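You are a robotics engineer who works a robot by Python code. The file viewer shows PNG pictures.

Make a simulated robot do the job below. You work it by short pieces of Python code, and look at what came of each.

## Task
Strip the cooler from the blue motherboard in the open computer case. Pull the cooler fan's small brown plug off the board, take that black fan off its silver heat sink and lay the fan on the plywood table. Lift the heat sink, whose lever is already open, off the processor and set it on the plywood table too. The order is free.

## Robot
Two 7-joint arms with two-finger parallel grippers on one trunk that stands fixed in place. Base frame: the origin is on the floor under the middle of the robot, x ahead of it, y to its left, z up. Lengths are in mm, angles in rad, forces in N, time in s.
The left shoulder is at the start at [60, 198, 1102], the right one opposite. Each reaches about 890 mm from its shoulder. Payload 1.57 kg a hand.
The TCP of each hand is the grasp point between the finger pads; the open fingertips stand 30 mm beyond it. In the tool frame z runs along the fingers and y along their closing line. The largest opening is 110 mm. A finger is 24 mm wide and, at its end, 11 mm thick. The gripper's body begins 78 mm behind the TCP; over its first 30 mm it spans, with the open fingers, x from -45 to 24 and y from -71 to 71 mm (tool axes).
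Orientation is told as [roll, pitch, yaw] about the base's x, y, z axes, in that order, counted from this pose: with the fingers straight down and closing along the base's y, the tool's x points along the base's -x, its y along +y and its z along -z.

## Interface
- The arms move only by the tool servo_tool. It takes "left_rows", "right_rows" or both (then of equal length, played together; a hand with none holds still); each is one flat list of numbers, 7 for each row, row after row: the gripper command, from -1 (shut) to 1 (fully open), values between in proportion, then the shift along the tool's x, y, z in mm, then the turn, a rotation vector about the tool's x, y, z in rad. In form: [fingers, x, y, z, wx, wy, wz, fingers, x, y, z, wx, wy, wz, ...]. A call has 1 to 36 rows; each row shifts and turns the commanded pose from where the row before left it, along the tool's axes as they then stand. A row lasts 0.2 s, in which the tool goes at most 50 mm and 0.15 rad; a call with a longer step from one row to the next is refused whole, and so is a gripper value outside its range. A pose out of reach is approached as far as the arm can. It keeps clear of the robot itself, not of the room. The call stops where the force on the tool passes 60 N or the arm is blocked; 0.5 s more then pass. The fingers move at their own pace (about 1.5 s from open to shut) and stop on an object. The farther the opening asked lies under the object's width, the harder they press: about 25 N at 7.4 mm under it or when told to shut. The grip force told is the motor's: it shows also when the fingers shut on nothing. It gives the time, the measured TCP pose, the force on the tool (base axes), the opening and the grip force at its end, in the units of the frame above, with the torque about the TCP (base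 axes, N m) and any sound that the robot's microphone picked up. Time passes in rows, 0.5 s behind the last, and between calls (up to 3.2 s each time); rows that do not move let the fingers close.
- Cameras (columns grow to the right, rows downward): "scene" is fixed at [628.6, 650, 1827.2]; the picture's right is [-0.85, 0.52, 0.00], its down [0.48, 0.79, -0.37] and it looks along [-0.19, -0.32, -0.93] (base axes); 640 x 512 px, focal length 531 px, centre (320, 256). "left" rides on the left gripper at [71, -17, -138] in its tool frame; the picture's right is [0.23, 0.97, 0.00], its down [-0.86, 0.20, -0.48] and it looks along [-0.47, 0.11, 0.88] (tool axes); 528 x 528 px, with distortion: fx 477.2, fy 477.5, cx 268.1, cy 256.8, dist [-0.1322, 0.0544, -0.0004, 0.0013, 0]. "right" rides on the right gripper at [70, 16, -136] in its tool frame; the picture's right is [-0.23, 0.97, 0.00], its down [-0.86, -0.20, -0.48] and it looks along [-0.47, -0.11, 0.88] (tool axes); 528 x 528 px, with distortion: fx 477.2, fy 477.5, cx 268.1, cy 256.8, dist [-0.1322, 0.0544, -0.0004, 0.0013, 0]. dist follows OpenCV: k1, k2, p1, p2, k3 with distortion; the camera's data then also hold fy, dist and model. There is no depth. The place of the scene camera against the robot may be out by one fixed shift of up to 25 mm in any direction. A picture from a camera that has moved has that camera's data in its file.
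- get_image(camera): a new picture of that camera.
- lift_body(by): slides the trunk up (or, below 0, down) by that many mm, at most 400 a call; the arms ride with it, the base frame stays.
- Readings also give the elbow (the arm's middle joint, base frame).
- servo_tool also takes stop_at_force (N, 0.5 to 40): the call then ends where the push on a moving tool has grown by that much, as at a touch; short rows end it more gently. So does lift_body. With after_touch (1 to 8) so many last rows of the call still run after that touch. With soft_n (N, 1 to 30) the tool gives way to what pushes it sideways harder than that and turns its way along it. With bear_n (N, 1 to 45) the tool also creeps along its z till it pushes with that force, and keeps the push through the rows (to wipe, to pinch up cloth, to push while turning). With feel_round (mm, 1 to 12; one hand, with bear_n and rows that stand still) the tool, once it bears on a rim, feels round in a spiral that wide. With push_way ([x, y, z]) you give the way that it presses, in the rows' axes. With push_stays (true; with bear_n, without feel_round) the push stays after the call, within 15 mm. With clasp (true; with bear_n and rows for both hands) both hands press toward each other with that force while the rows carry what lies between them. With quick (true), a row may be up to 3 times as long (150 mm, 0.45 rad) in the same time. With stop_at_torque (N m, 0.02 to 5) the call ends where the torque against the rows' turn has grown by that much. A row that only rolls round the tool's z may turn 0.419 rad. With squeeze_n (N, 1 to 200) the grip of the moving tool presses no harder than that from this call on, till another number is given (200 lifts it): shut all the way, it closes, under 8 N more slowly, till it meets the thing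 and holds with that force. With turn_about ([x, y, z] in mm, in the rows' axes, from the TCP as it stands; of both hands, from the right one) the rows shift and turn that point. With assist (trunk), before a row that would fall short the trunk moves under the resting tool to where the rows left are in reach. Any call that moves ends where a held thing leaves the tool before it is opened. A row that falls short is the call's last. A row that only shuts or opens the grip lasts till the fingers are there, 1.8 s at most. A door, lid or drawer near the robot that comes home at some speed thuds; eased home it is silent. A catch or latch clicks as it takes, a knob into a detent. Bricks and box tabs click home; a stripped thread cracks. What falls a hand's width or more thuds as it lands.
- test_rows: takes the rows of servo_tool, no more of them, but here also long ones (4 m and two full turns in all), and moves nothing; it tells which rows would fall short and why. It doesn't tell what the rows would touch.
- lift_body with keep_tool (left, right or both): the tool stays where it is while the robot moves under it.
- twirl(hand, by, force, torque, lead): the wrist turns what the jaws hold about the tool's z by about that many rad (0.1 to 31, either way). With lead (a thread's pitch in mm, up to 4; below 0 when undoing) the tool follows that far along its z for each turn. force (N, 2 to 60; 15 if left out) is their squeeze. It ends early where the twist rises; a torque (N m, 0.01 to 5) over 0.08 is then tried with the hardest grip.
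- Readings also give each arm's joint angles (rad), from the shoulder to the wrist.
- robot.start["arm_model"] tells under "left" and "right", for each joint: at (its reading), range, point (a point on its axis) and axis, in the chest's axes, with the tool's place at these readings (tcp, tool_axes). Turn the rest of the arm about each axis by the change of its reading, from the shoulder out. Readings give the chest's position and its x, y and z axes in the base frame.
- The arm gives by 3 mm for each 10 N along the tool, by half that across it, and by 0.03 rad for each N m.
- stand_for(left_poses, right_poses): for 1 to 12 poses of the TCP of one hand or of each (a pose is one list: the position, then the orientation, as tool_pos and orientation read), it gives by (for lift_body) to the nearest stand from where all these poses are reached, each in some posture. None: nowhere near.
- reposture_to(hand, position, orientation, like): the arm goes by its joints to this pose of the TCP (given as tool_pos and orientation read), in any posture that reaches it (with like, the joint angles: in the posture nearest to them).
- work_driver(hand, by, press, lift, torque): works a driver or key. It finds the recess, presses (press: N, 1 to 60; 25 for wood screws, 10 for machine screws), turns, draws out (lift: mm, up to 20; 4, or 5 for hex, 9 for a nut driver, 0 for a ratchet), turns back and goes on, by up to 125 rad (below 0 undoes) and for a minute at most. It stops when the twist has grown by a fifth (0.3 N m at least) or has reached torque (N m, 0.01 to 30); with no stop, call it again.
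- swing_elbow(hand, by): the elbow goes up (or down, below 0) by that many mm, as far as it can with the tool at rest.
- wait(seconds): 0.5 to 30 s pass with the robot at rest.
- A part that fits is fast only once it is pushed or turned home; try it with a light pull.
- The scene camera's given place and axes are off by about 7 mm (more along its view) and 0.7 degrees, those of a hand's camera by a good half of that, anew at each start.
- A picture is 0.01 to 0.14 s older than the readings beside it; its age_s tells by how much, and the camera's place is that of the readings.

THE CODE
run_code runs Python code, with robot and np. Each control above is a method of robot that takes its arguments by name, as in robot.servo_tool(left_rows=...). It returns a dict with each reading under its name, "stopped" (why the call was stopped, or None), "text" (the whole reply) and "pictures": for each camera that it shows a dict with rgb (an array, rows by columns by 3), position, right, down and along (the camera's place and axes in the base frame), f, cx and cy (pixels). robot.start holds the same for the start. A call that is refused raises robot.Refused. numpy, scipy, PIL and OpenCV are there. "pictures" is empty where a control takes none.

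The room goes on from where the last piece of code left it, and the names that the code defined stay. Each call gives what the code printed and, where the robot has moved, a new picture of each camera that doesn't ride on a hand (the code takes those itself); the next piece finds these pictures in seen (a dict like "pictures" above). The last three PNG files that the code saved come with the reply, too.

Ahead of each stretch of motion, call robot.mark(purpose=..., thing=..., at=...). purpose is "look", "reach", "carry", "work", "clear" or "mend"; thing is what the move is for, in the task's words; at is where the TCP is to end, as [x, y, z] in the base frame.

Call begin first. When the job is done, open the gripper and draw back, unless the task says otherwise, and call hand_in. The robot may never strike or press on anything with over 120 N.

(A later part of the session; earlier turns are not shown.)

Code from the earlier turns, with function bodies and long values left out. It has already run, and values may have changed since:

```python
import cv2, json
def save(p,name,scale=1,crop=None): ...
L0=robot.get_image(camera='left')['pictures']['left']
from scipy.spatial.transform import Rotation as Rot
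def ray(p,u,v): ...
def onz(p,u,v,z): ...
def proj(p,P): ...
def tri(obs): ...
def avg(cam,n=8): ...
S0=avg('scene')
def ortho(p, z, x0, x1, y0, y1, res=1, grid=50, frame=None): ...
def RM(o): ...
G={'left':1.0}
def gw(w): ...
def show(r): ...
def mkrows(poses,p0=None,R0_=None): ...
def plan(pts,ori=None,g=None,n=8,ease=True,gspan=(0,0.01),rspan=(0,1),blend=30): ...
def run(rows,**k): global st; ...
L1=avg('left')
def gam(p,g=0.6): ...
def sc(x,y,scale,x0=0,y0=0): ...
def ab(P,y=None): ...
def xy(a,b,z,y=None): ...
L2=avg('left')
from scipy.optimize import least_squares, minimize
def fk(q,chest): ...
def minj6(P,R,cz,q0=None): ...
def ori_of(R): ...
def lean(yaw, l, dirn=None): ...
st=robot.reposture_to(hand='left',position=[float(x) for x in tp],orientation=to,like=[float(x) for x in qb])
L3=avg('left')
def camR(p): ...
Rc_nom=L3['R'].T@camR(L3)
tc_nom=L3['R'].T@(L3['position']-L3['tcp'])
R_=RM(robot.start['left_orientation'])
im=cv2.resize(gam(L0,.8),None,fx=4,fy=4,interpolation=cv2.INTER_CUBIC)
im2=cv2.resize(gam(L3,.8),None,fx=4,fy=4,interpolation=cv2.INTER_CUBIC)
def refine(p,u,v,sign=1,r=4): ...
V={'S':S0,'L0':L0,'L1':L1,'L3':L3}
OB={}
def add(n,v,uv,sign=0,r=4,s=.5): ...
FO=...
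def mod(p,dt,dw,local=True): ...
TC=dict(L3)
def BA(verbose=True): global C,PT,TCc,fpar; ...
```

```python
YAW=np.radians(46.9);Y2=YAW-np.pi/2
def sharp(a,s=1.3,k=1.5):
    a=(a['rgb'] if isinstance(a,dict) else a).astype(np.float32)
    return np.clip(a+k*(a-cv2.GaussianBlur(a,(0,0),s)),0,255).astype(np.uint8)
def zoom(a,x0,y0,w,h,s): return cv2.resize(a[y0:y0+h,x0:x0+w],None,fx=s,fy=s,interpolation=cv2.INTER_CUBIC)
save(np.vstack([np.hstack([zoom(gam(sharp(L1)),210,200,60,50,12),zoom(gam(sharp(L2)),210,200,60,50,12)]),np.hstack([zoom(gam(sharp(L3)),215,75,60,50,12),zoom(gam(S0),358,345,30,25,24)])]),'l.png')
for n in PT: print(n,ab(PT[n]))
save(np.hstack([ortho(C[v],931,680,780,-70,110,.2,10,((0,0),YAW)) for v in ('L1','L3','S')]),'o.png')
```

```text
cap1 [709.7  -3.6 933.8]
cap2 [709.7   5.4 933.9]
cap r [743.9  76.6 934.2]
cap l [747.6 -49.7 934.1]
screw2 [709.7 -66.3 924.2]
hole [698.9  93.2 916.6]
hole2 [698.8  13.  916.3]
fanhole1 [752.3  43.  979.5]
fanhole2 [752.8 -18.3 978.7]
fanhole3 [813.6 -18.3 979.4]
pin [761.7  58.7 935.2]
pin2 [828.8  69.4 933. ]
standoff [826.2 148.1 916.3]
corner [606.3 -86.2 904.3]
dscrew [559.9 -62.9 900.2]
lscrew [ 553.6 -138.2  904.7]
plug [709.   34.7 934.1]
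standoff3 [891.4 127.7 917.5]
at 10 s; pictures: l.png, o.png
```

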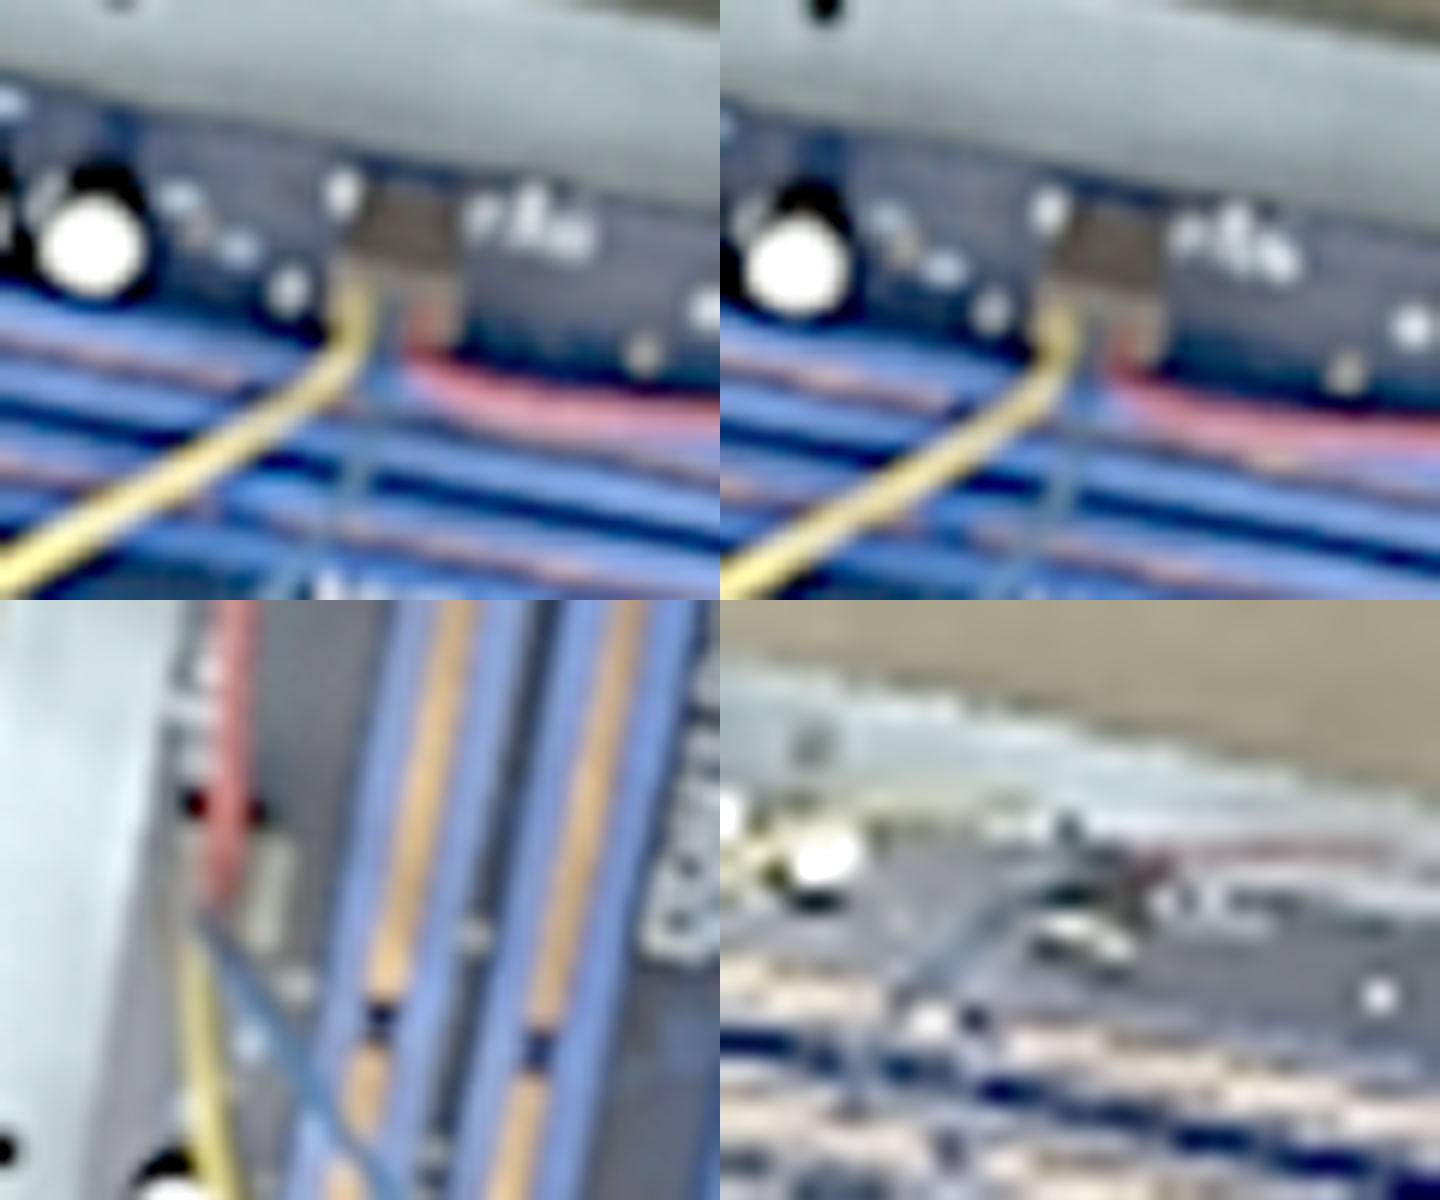

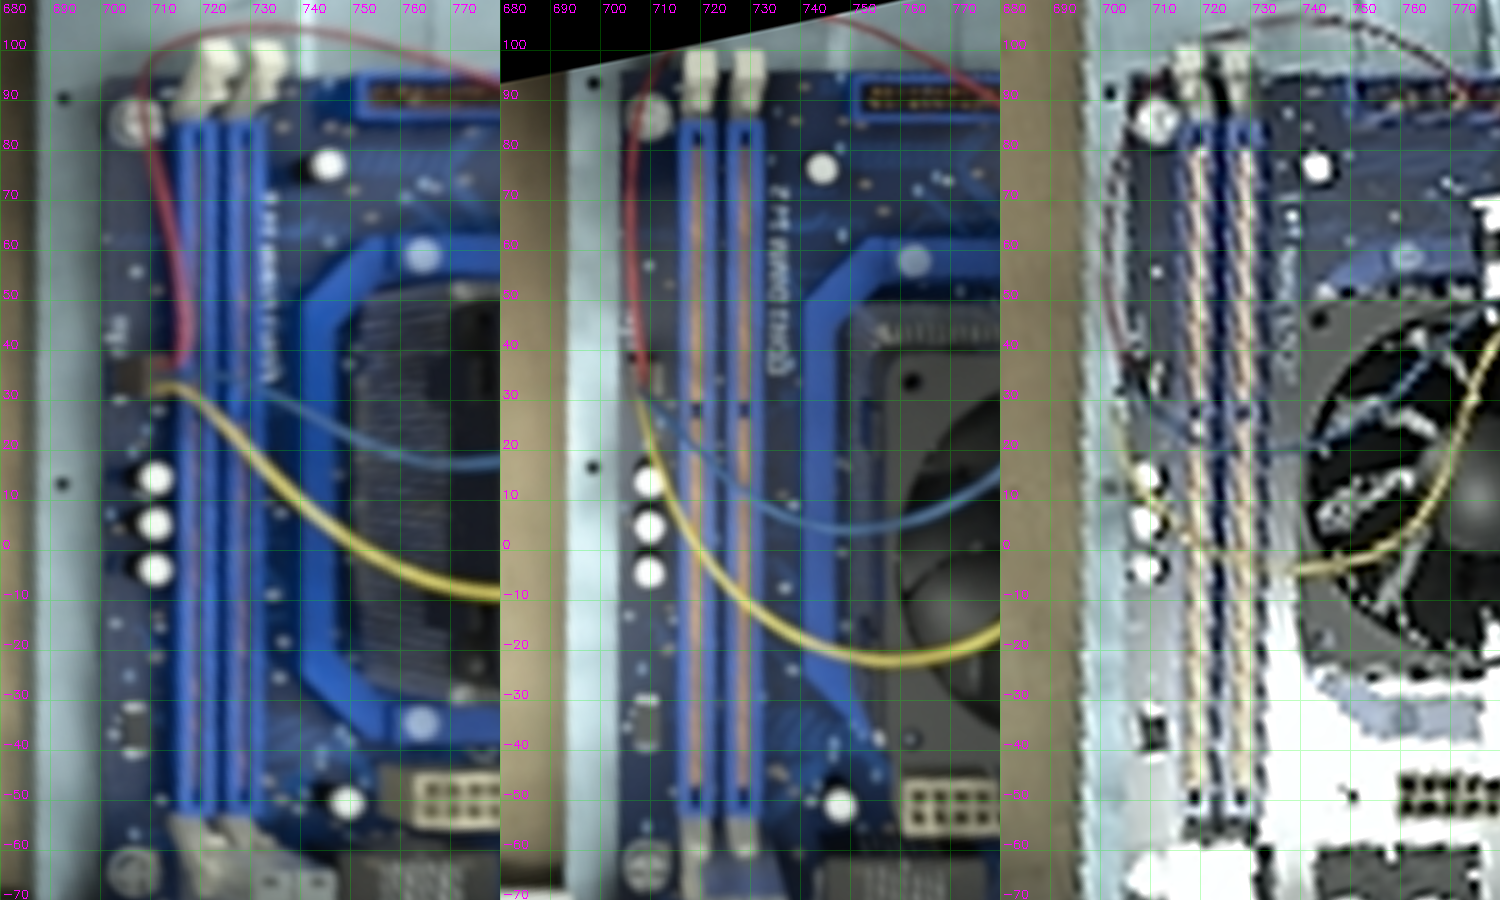

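```python
for z in (1050,1060,1070,1080):
    print(z,'L3 inner',ab(onz(C['L3'],*sc(69,200,2),z)),'L1 inner',ab(onz(C['L1'],*sc(520,372,2),z)),'L3 rim',ab(onz(C['L3'],*sc(11,200,2),z)),'L1 rim',ab(onz(C['L1'],*sc(520,341,2),z)),'S inner',ab(onz(C['S'],*sc(420,770,6,320,150),z)))
    print('   rear rim L3',ab(onz(C['L3'],*sc(700,762,2),z)),ab(onz(C['L3'],*sc(850,798,2),z)),'S',ab(onz(C['S'],*sc(895,545,3,0,170),z)),ab(onz(C['S'],*sc(880,545,3,0,170),z)))
for nm,a,b in [('lever top',(1105,265),(738,890)),('lever top2',(1178,280),(738,890)),('clip end',(900,165),(775,648)),('clip end2',(655,1065),(110,532)),('wire root',(1152,525),(570,863)),('sink corner',(580,295),(693,505)),('sink corner2',(430,915),(232,420)),('slot key',(252,363),(620,212))]:
    P,e=tri([(C['L3'],*sc(*a,6,205,50)),(C['L1'],*sc(*b,5,110,190))]);print(nm,ab(P),e)
rows=plan([xy(708.7,37,1010)],[0,0,Y2],g=gw(20),n=9,rspan=(0.1,.8))
print(robot.test_rows(left_rows=rows)['text'])
```

```text
1050 L3 inner [ 614.6   41.3 1050. ] L1 inner [ 631.1   34.7 1050. ] L3 rim [ 601.4   39.2 1050. ] L1 rim [ 623.1   33.  1050. ] S inner [ 603.8   32.2 1050. ]
   rear rim L3 [ 808.  -103.9 1050. ] [ 866.8 -114.7 1050. ] S [ 748.4  -85.  1050. ] [ 750.   -92.4 1050. ]
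1060 L3 inner [ 618.1   44.  1060. ] L1 inner [ 627.3   34.1 1060. ] L3 rim [ 605.5   42.  1060. ] L1 rim [ 619.7   32.5 1060. ] S inner [ 607.5   31.6 1060. ]
   rear rim L3 [ 802.7  -94.7 1060. ] [ 858.9 -105.  1060. ] S [ 750.4  -84.2 1060. ] [ 751.9  -91.5 1060. ]
1070 L3 inner [ 621.6   46.6 1070. ] L1 inner [ 623.5   33.5 1070. ] L3 rim [ 609.7   44.7 1070. ] L1 rim [ 616.2   32.  1070. ] S inner [ 611.3   31.  1070. ]
   rear rim L3 [ 797.5  -85.5 1070. ] [ 851.1  -95.3 1070. ] S [ 752.3  -83.4 1070. ] [ 753.8  -90.6 1070. ]
1080 L3 inner [ 625.1   49.2 1080. ] L1 inner [ 619.8   32.9 1080. ] L3 rim [ 613.8   47.4 1080. ] L1 rim [ 612.8   31.4 1080. ] S inner [ 615.    30.4 1080. ]
   rear rim L3 [ 792.3  -76.3 1080. ] [ 843.2  -85.6 1080. ] S [ 754.2  -82.5 1080. ] [ 755.7  -89.6 1080. ]
lever top [ 792.2   66.3 1001.9] [array([0.7, 2.9]), array([ 2. , -0.8])]
lever top2 [803.   66.7 991.2] [array([-0., -0.]), array([-0.,  0.])]
clip end [782.8  67.9 953.4] [array([-0.2, -0.6]), array([-0.4,  0.2])]
clip end2 [784.1 -44.1 951.9] [array([-0. , -0.1]), array([-0.1,  0. ])]
wire root [812.8  40.3 980.4] [array([-0. , -0.1]), array([-0.1,  0. ])]
sink corner [749.8  48.5 964.6] [array([0.1, 0.2]), array([ 0.2, -0.1])]
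sink corner2 [749.3 -24.  964.9] [array([0. , 0.1]), array([ 0.1, -0.1])]
slot key [719.3  28.6 931.2] [array([-0.3, -1. ]), array([-0.9,  0.3])]
every row is in reach
at 10 s; pictures: scene
```

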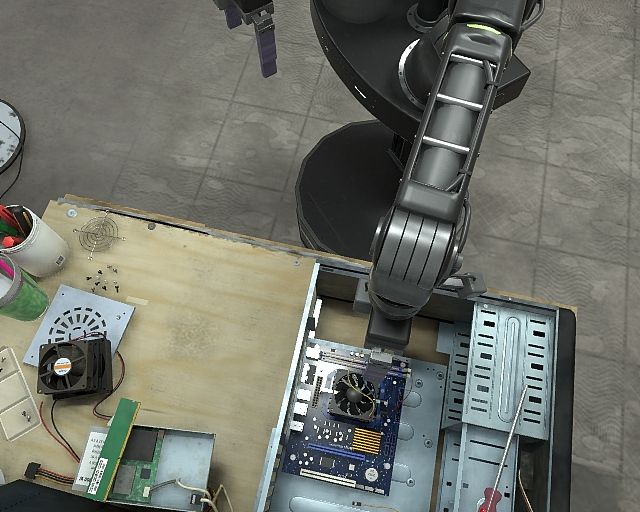

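```python
def go(rows,**k):
    t=robot.test_rows(left_rows=rows)['text']
    assert t.startswith('every row'),t
    return run(rows,**k)
def snap(name):
    p=avg('left');p['tcp']=np.array(st['left_tool_pos']);p['R']=RM(st['left_orientation']);p['w']=st['left_width'];V[name]=p;return p
robot.mark(purpose='reach',thing="cooler fan's small brown plug",at=[float(x) for x in xy(708.7,37,961)])
go(plan([xy(708.7,37,995)],[0,0,Y2],g=gw(20),n=11,rspan=(0.1,.8)))
print(ab(st['left_tool_pos']))
L4=snap('L4');save(gam(L4,.75),'l.png',2.5)
```

```text
t 12.4 stopped None pos [456.5, 544.4, 996.2] ori [0.002, 0.006, -0.754] F [-0.8, 0.2, -0.8] T [0.04, 0.0, -0.01] w 19.4 gf 0.0 q [0.117, 0.506, -0.726, 1.429, 0.075, 1.073, -1.517] chest [2.5, 1.4, 1141.6]
{"left joints allow a turn about the tool's z of": [1.571, -5.061]}
[709.4  38.7 996.2]
at 12 s; pictures: scene, l.png
```

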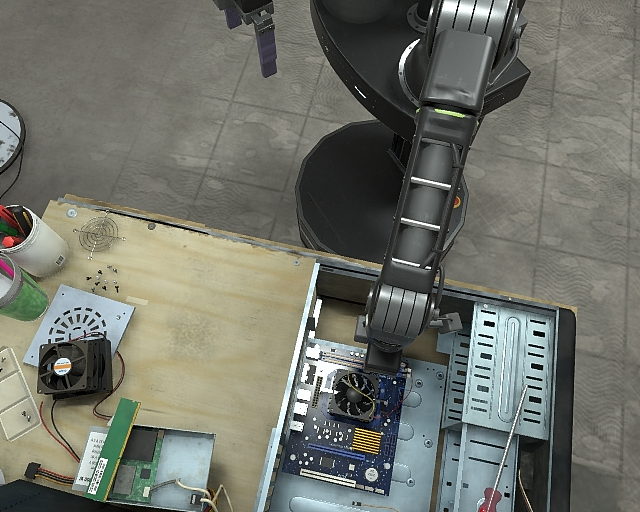

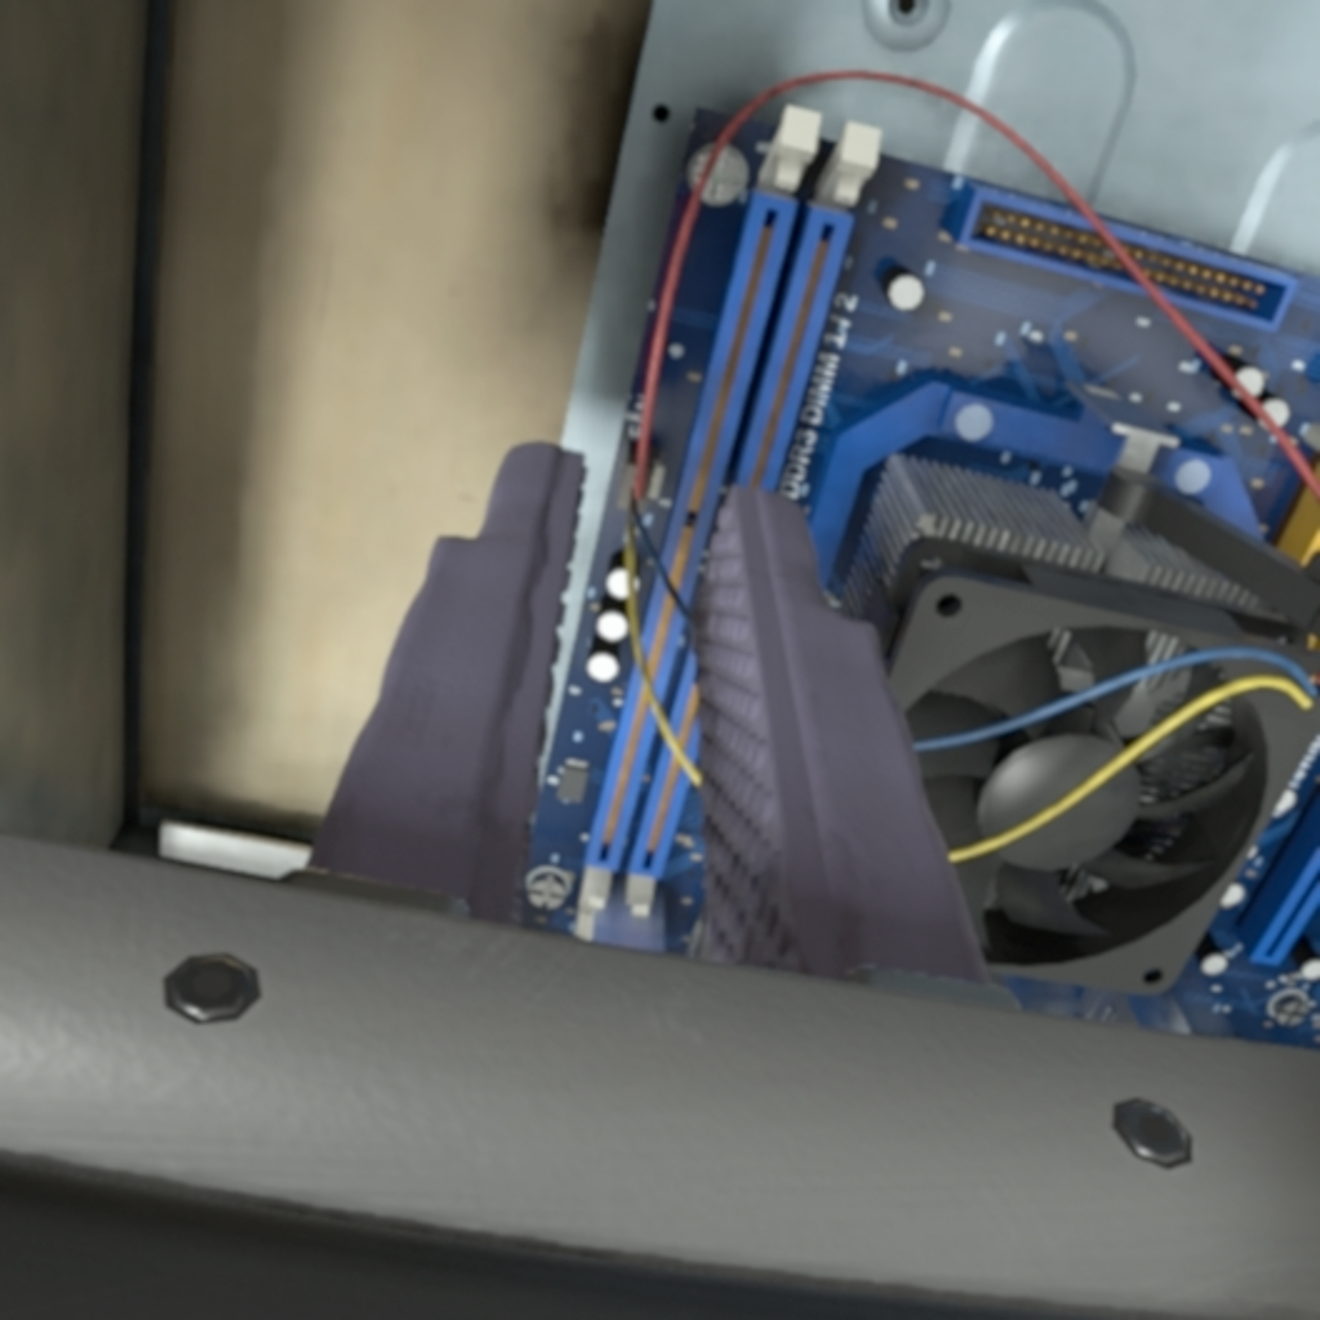

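```python
for nm,a,sg,r_ in [('cap1',(603,666),1,7),('cap2',(612,626),1,7),('cap r',(905,291),1,8),('screw2',(548,887),0,4),('hole',(661,113),-1,5),('fanhole1',(948,604),-1,6),('fanhole3',(1152,975),-1,5),('pin',(973,422),1,9),('standoff2',(906,3),0,4)]:
    add(nm,'L4',sc(*a,2.5),sg,r_)
add('standoff2','L1',sc(669,517,2),s=1)
add('key','L4',sc(691,518,2.5));add('key','L3',sc(252,363,6,205,50));add('key','S',sc(972-720,1020-600,24,358,345))
FO+=[(-1,1,19.4,sc(583,454,2.5)),(1,1,19.4,sc(731,487,2.5))]
BA()
im=zoom(gam(sharp(L4,k=1)),215,160,100,100,10)
def dot(im,p,P,x0,y0,s,c=(0,255,0)):
    u=(proj(p,P)-[x0,y0]+.5)*s-.5;cv2.circle(im,(int(round(u[0])),int(round(u[1]))),2,c,-1)
im2=im.copy()
for a in (706.5,711):
    for b in (30.6,38.6):
        dot(im2,C['L4'],xy(a,b,936),215,160,10);dot(im2,C['L4'],xy(a,b,923),215,160,10,(255,255,0))
save(np.hstack([im[:,:800],im2[:,:800]]),'l.png')
```

```text
cost 15.120755034301126 68 mount [ 3.6 -0.5  4.9] [0.1 7.4 3.1] scene [ -2.5  -9.6 -18.9] [-0.8 -1.9  0.1] finger [ 1.3 -0.5 -2.2]
L0 [ 0.1 -0.   0. ] [0.1 0.5 0.1]
L1 [0.  0.2 0.2] [-0.8  0.2 -0. ]
L3 [ 0.5 -0.  -0.6] [0.3 1.3 0.9]
L4 [-0.9  0.1  0.5] [-0.1 -1.5 -0.7]
cap1 [711.2  -3.4 932.5] {'L3': [0.0, 0.1], 'L1': [-0.0, -0.1], 'S': [0.1, -0.1], 'L4': [0.0, -0.0]}
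cap2 [711.2   5.6 932.5] {'L3': [-0.0, 0.0], 'L1': [0.0, 0.0], 'S': [-0.0, -0.1], 'L4': [0.0, -0.0]}
cap r [745.6  76.8 932.6] {'L3': [0.1, -0.0], 'L1': [-0.1, -0.0], 'S': [0.2, 0.0], 'L4': [-0.1, 0.0]}
cap l [749.1 -49.5 932.6] {'L3': [0.0, 0.1], 'L1': [0.1, -0.1]}
screw2 [711.1 -65.8 923.7] {'L3': [-0.3, 0.3], 'L1': [0.0, 0.2], 'L4': [0.0, -0.3]}
hole [700.5  93.5 915. ] {'L3': [0.0, -0.2], 'L1': [0.1, -0.0], 'S': [-0.1, 0.0], 'L4': [0.0, 0.1]}
hole2 [700.4  13.2 914.8] {'L3': [-0.1, -0.0], 'L1': [0.0, 0.1], 'S': [-0.1, 0.1]}
fanhole1 [753.8  43.2 978.1] {'L3': [0.2, -0.0], 'L1': [0.1, 0.1], 'S': [-0.1, 0.1], 'L4': [-0.1, 0.0]}
fanhole2 [754.2 -18.1 977.4] {'L3': [0.1, -0.3], 'L1': [-0.3, 0.1], 'S': [-0.1, -0.4]}
fanhole3 [814.8 -18.2 978.1] {'L3': [-0.0, 0.3], 'L1': [0.3, -0.3], 'L4': [0.1, 0.0]}
pin [763.4  58.9 933.8] {'L3': [0.3, 0.2], 'L1': [-0.0, 0.0], 'S': [0.2, -0.1], 'L4': [-0.2, -0.1]}
pin2 [830.5  69.6 931.4] {'L3': [-0.0, -0.2], 'L1': [-0.2, 0.1], 'S': [-0.1, -0.1]}
standoff [828.1 148.4 914.7] {'L1': [-0.0, -0.0], 'S': [0.0, -0.0]}
corner [608.2 -86.5 900.8] {'L0': [-0.6, 0.2], 'L1': [0.4, 0.2]}
dscrew [561.6 -63.1 896.9] {'L0': [0.5, -0.1], 'L1': [-0.8, -0.4]}
lscrew [ 554.9 -138.1  902.3] {'L0': [0.1, -0.0], 'S': [-0.1, -0.1]}
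plug [710.5  34.9 932.8] {'L3': [-0.1, -0.2], 'L1': [-0.2, 0.1]}
standoff3 [893.2 127.9 916.1] {'L3': [-0.0, 0.1], 'S': [0.1, 0.0]}
standoff2 [736.1 119.9 912.6] {'L4': [-0.0, -0.0], 'L1': [-0.4, 0.1]}
key [721.1  27.8 927.3] {'L4': [0.0, 0.2], 'L3': [-0.3, -0.3], 'S': [-0.0, 0.6]}
finger res [ 0.5 -0.4 -0.5  0.1 -0.9  0.3  0.2 -0.3  0.5 -0.1  1.1 -0.4]
at 12 s; pictures: l.png
```

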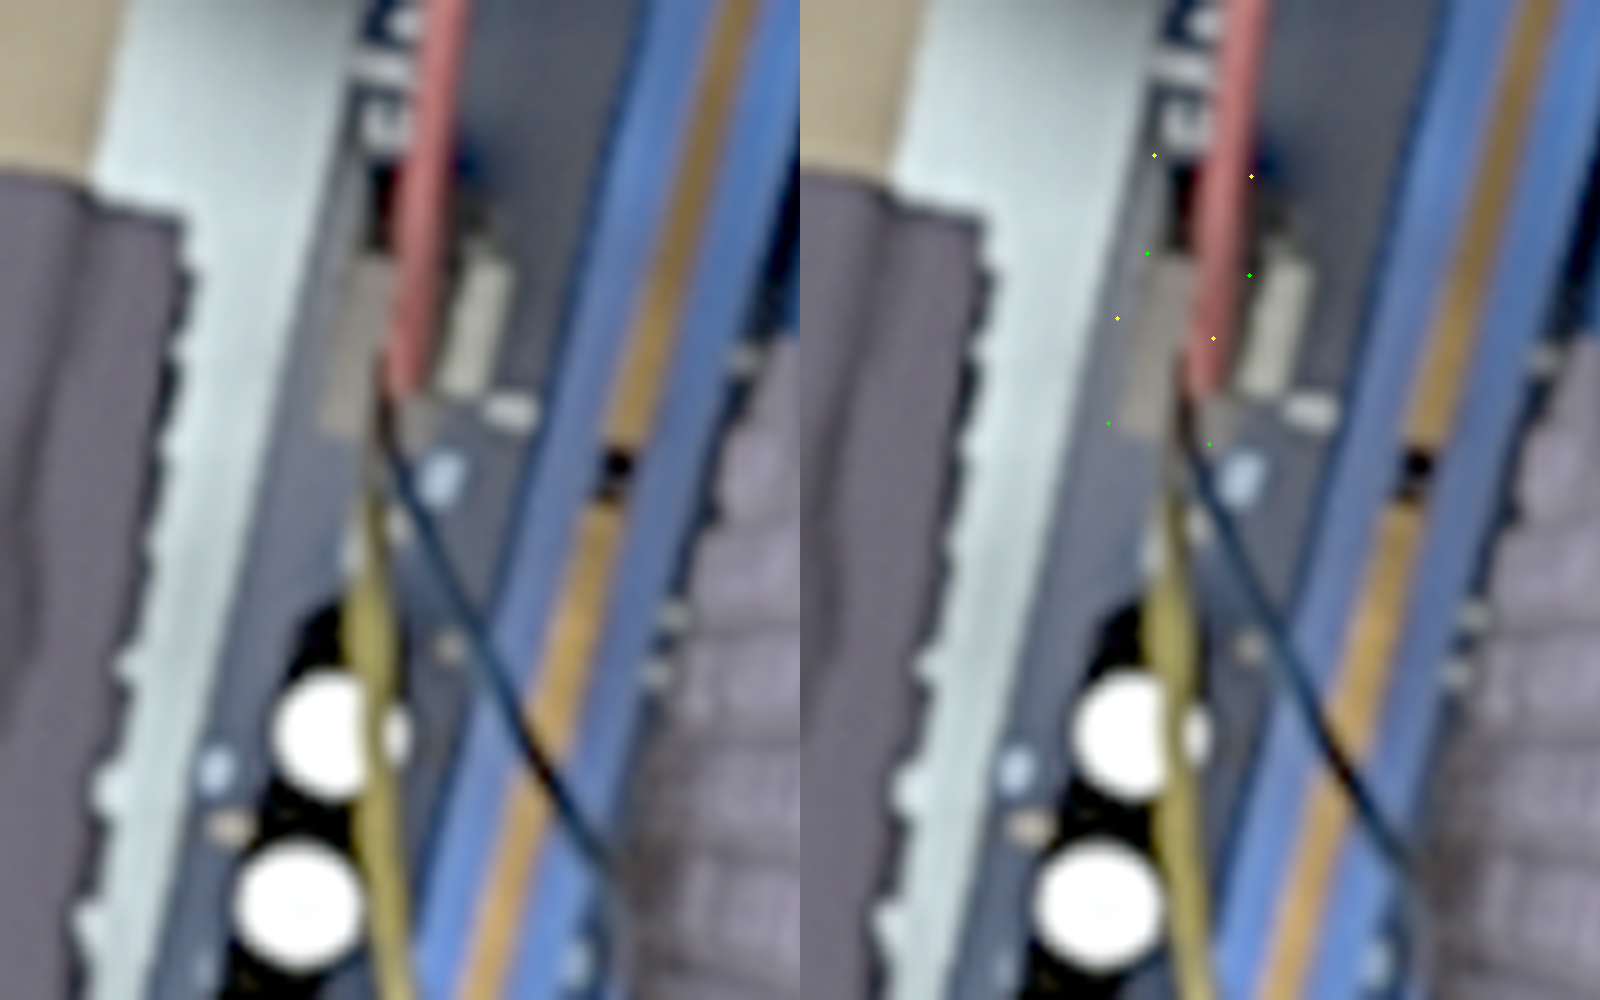

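```python
A,e=tri([(C['L4'],*sc(355,258,10,215,160)),(C['L1'],*sc(465,277,12,210,200))]);print(ab(A),e)
B,e=tri([(C['L4'],*sc(320,430,10,215,160)),(C['L1'],*sc(338,254,12,210,200))]);print(ab(B),e)
D=onz(C['L4'],*sc(425,452,10,215,160),(A[2]+B[2])/2);print(ab(D))
T,e=tri([(C['L4'],*sc(476,328,10,215,160)),(C['L3'],*sc(268,295,12,215,75)),(C['S'],*sc(362,335,24,358,345))]);print('tab',ab(T),e)
for z in (928,930,932,934):print(z,ab(onz(C['L4'],*sc(476,328,10,215,160),z)))
# slot top corner
Q,e=tri([(C['L4'],*sc(759,193,2.5)),(C['L1'],*sc(963,262,5,110,190)),(C['L3'],*sc(517,46,2))]);print('slot',ab(Q),e)
Q2,e=tri([(C['L4'],*sc(584,868,2.5)),(C['L1'],*sc(122,107,5,110,190)),(C['L3'],*sc(106,978,6,205,50))]);print('slot',ab(Q2),e)
Bd,e=tri([(C['L4'],*sc(676,351,2.5)),(C['L1'],*sc(796,178,5,110,190)),(C['L3'],*sc(215,95,6,205,50))]);print('board',ab(Bd),e)
def intool(v,P): return TCc['position']+camR(TCc)@(camR(C[v]).T@(P-C[v]['position']))
pc=(A+D)/2
print('plug top in tool',intool('L4',pc),'tab',intool('L4',T),'slot',intool('L4',Q))
```

```text
[706.7  38.9 936.7] [array([-0.3, -0.5]), array([-0.2,  0.2])]
[707.   30.5 936.1] [array([-0.2, -0.3]), array([-0.1,  0.1])]
[711.7  30.6 936.4]
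tab [713.1  34.3 929.8] [array([-0.1, -0.1]), array([0. , 0.2]), array([0., 0.])]
928 [713.3  33.6 928. ]
930 [713.1  34.3 930. ]
932 [713.  35. 932.]
934 [712.8  35.8 934. ]
slot [718.2  86.  928.7] [array([-0.6, -0.2]), array([ 0.3, -0. ]), array([0.5, 0.4])]
slot [716.9 -51.3 933.1] [array([ 0., -0.]), array([-0.3,  0.2]), array([-0.1, -0.4])]
board [711.6  56.4 923.4] [array([-0.1, -0.2]), array([-0.1,  0.1]), array([-0.,  0.])]
plug top in tool [-4.  -0.9 59.1] tab [-4.5  3.  65.7] slot [47.3  8.  67.3]
at 12 s; pictures: none, as the robot has not moved
```

```python
def rel(d,n,g=None,w=(0,0,0),prof=None):
    g=G['left'] if g is None else g
    u=np.diff((1-np.cos(np.pi*np.arange(n+1)/n))/2) if prof is None else np.array(prof)/np.sum(prof)
    return [float(x) for k in u for x in [g,*(np.array(d)*k),*(np.array(w)*k)]]
go(rel([-2,-.8,35.5],10,prof=[3,5,5,5,5,4,3,2.5,1.5,1]),stop_at_force=3)
print(ab(st['left_tool_pos']))
L5=snap('L5');save(gam(L5,.75),'l.png',2.5);save(zoom(gam(sharp(L5,k=1)),210,165,100,100,10),'z.png')
```

```text
t 14.8 stopped None pos [458.0, 543.0, 959.0] ori [0.002, 0.006, -0.754] F [-0.4, 0.1, 0.4] T [0.01, -0.03, 0.01] w 19.4 gf 0.0 q [0.154, 0.555, -0.7, 1.463, 0.099, 0.991, -1.529] chest [2.6, 1.4, 1141.6]
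{"left joints allow a turn about the tool's z of": [1.745, -5.061]}
[709.4  36.6 959. ]
at 15 s; pictures: scene, l.png, z.png
```

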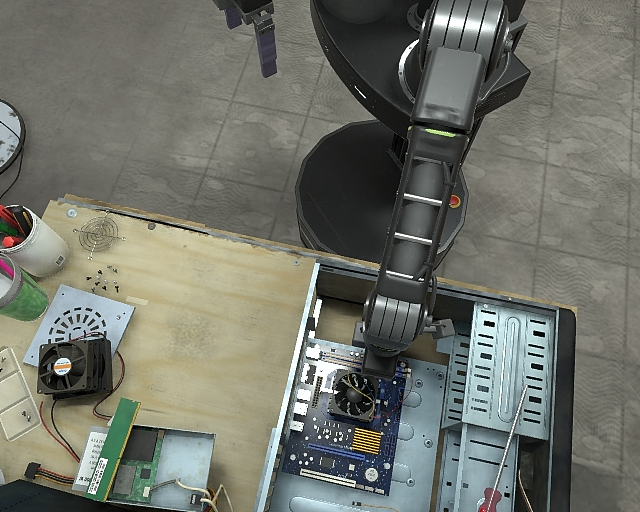

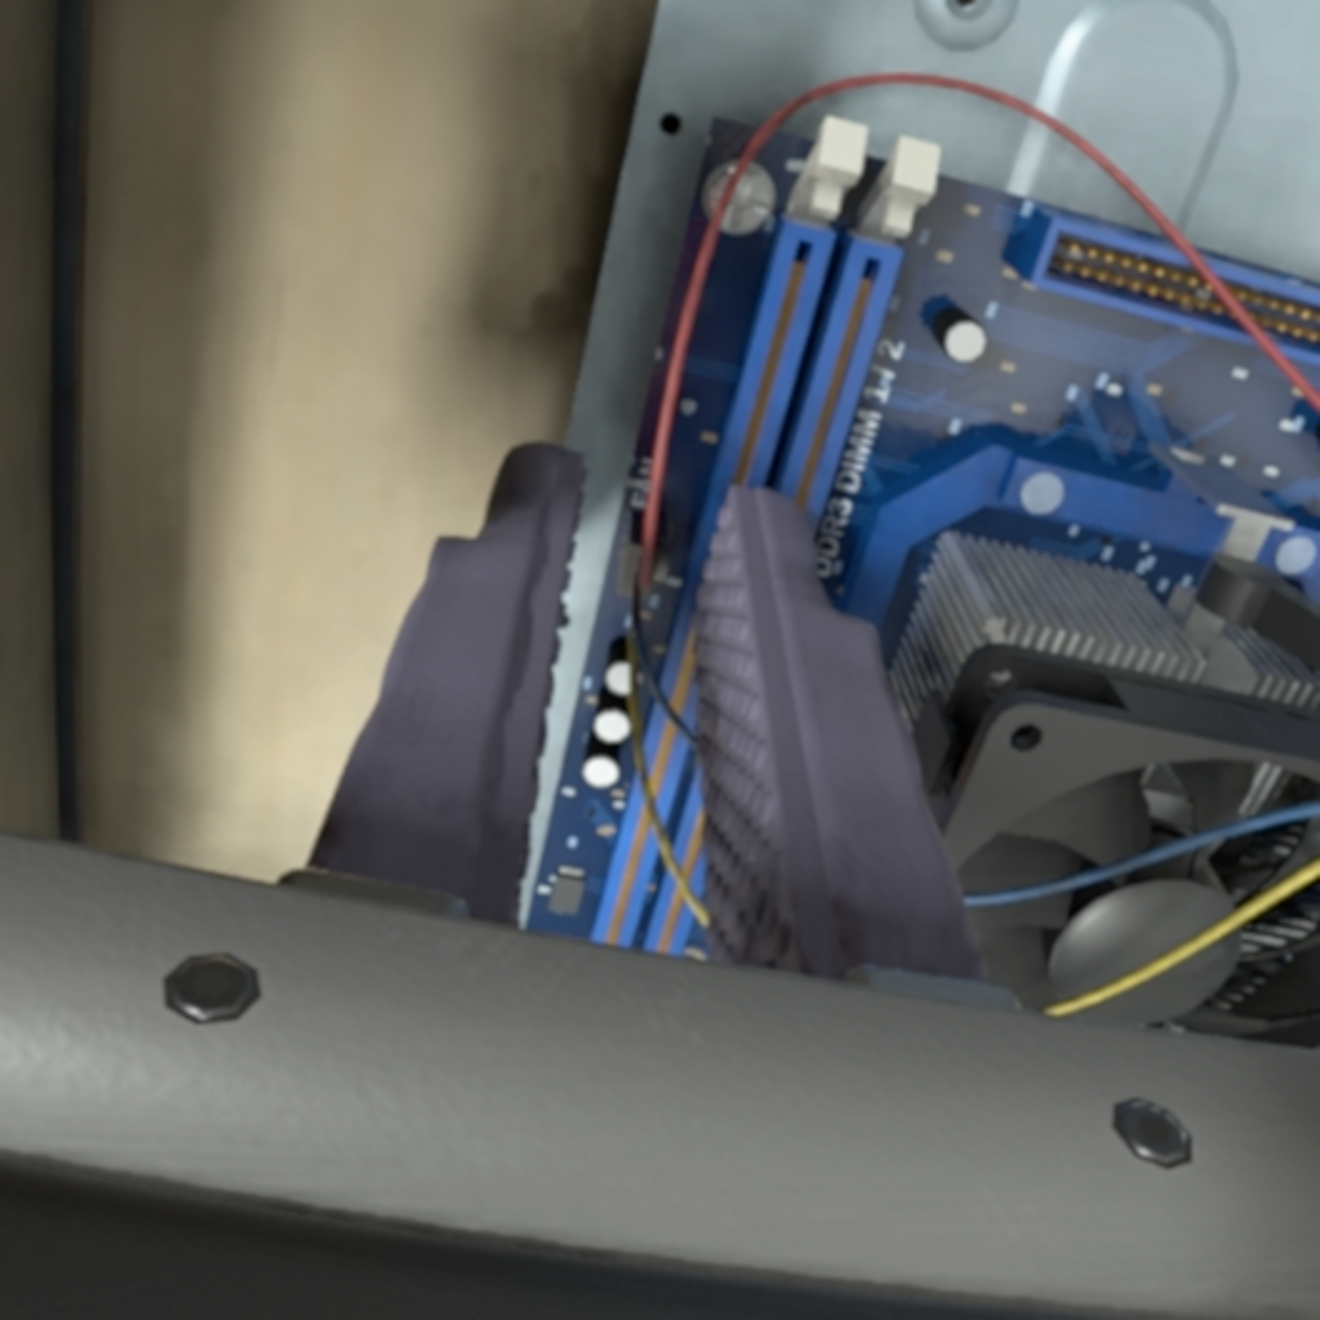

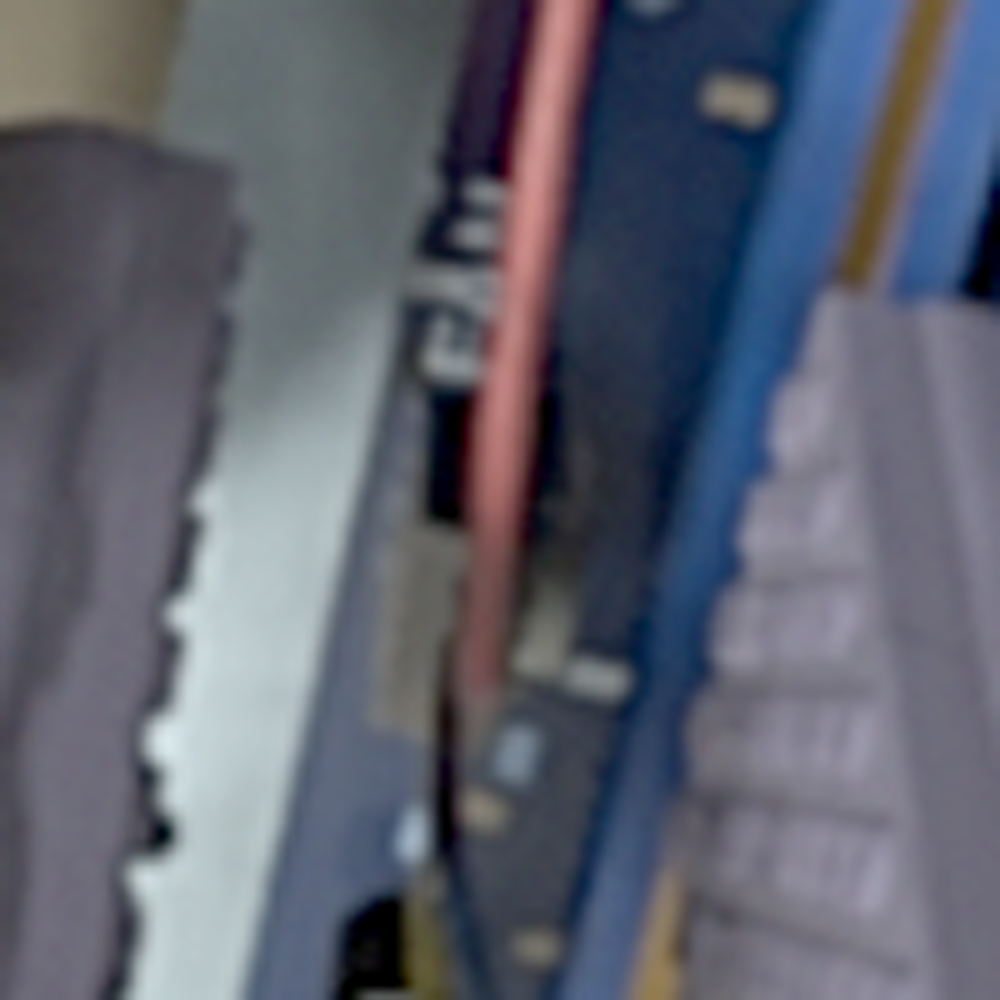

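```python
for nm,a,sg,r_ in [('cap1',(601,771),1,8),('cap2',(611,726),1,8),('cap r',(964,340),1,10),('hole',(670,124),-1,6),('fanhole1',(1025,737),-1,7),('pin',(1043,493),1,10)]:
    add(nm,'L5',sc(*a,2.5),sg,r_)
add('pA','L4',sc(355,258,10,215,160));add('pA','L1',sc(465,277,12,210,200));add('pA','L5',sc(402,522,10,210,165))
add('pB','L4',sc(320,430,10,215,160));add('pB','L1',sc(338,254,12,210,200));add('pB','L5',sc(366,720,10,210,165))
add('slotc','L4',sc(759,193,2.5));add('slotc','L1',sc(963,262,5,110,190));add('slotc','L3',sc(517,46,2));add('slotc','L5',sc(790,221,2.5))
BA(False)
for n in ('pA','pB','slotc','fanhole1','cap1'):print(n,ab(PT[n]),intool('L5',PT[n]))
```

```text
cost 18.97547338397578 91 mount [ 3.6 -0.7  4.8] [-0.6  7.7  3.3] scene [ -2.6  -9.1 -18.5] [-0.2 -1.8  0.1] finger [ 1.3 -0.5 -2.1]
L0 [ 0.1 -0.   0. ] [0.1 0.5 0.1]
L1 [-0.1  0.2  0.2] [-0.9 -0.  -0.2]
L3 [ 0.6 -0.  -0.5] [0.1 1.2 1.1]
L4 [-0.9  0.2  0.4] [-0.6 -1.6 -0.8]
L5 [-0.1 -0.2  0.1] [0.7 0.2 0.1]
finger res [ 0.6 -0.3 -0.4  0.2 -0.9  0.3  0.3 -0.4  0.5 -0.1  1.2 -0.4]
pA [706.6  38.8 937.2] [ 1.8 -2.7 22. ]
pB [706.9  30.5 936.5] [-6.5 -2.3 22.7]
slotc [718.4  85.9 929. ] [48.9  9.1 30.6]
fanhole1 [754.   43.1 978.2] [  6.4  44.7 -18.9]
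cap1 [711.3  -3.5 932.8] [-40.5   2.   26.1]
at 15 s; pictures: none, as the robot has not moved
```

```python
go([-1,0,0,0,0,0,0]*2)
L6=avg('left');save(zoom(gam(sharp(L6,k=1)),190,145,140,140,7),'z.png')
```

```text
t 16.0 stopped None pos [457.9, 541.6, 959.2] ori [0.002, 0.006, -0.754] F [1.7, 0.3, 0.7] T [0.03, 0.0, -0.01] w 3.5 gf 24.7 q [0.152, 0.555, -0.7, 1.464, 0.099, 0.991, -1.527] chest [2.8, 1.5, 1141.6]
{'left_mean force': [0.54, 0.49, 0.1], 'right_mean force': [0.21, 0.2, 0.0], "left joints allow a turn about the tool's z of": [1.745, -5.061]}
at 16 s; pictures: scene, z.png
```

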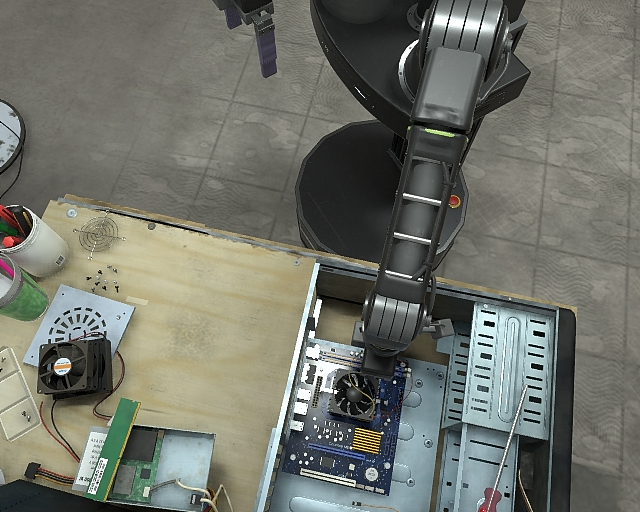

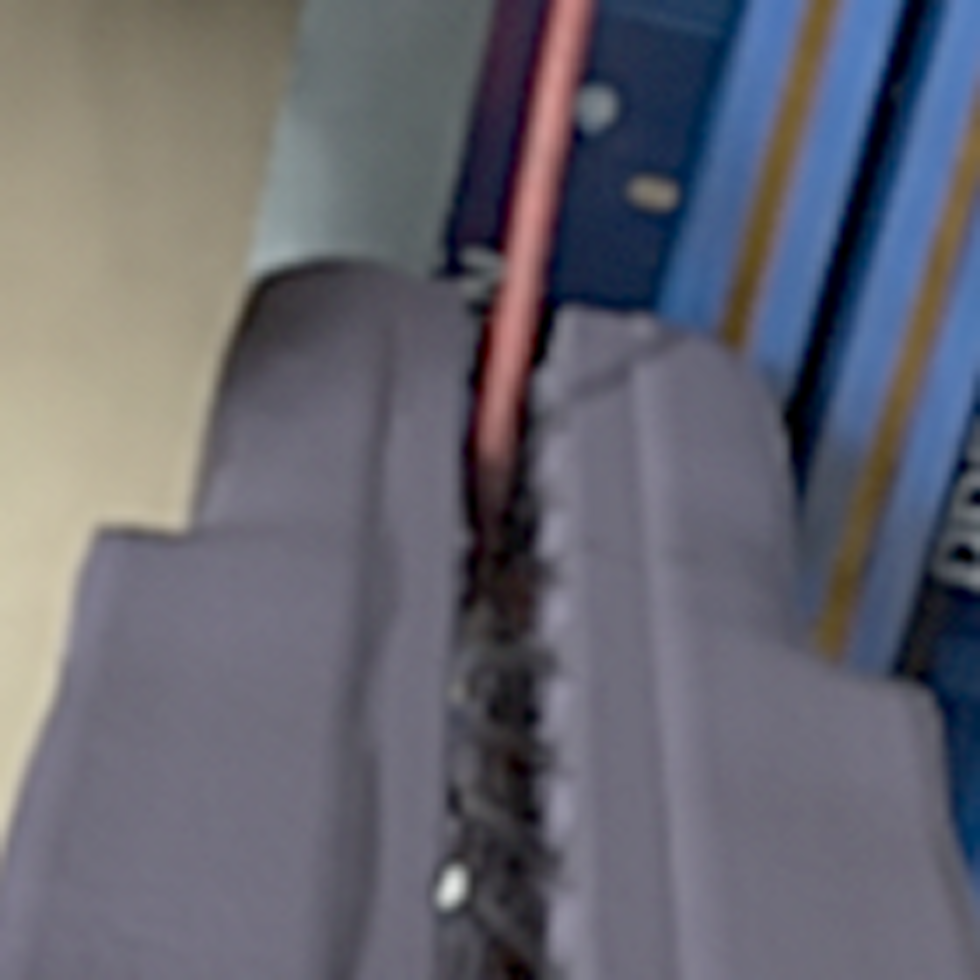

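```python
robot.mark(purpose='work',thing="cooler fan's small brown plug",at=[float(x) for x in xy(709,36.5,981)])
r=go(rel([0,0,-22],8,prof=[1.5,2,2.5,3,3.5,4,3.5,2]),stop_at_force=28)
print(ab(st['left_tool_pos']))
L7=avg('left');save(gam(L7,.7),'l.png',2);save(zoom(gam(sharp(L7,k=1)),190,135,140,140,7),'z.png')
S7=avg('scene');save(zoom(gam(S7,.8),310,325,120,110,8),'s.png')
```

```text
t 18.0 stopped None pos [456.3, 544.0, 981.7] ori [0.0, 0.006, -0.754] F [-0.1, 0.1, 0.9] T [-0.02, 0.02, -0.03] w 3.5 gf 26.2 q [0.113, 0.532, -0.742, 1.443, 0.103, 1.044, -1.532] chest [2.5, 1.4, 1141.7]
{"left joints allow a turn about the tool's z of": [1.571, -5.061], 'heard': 'pop'}
[709.   38.5 981.7]
at 18 s; pictures: scene, l.png, z.png, s.png
```

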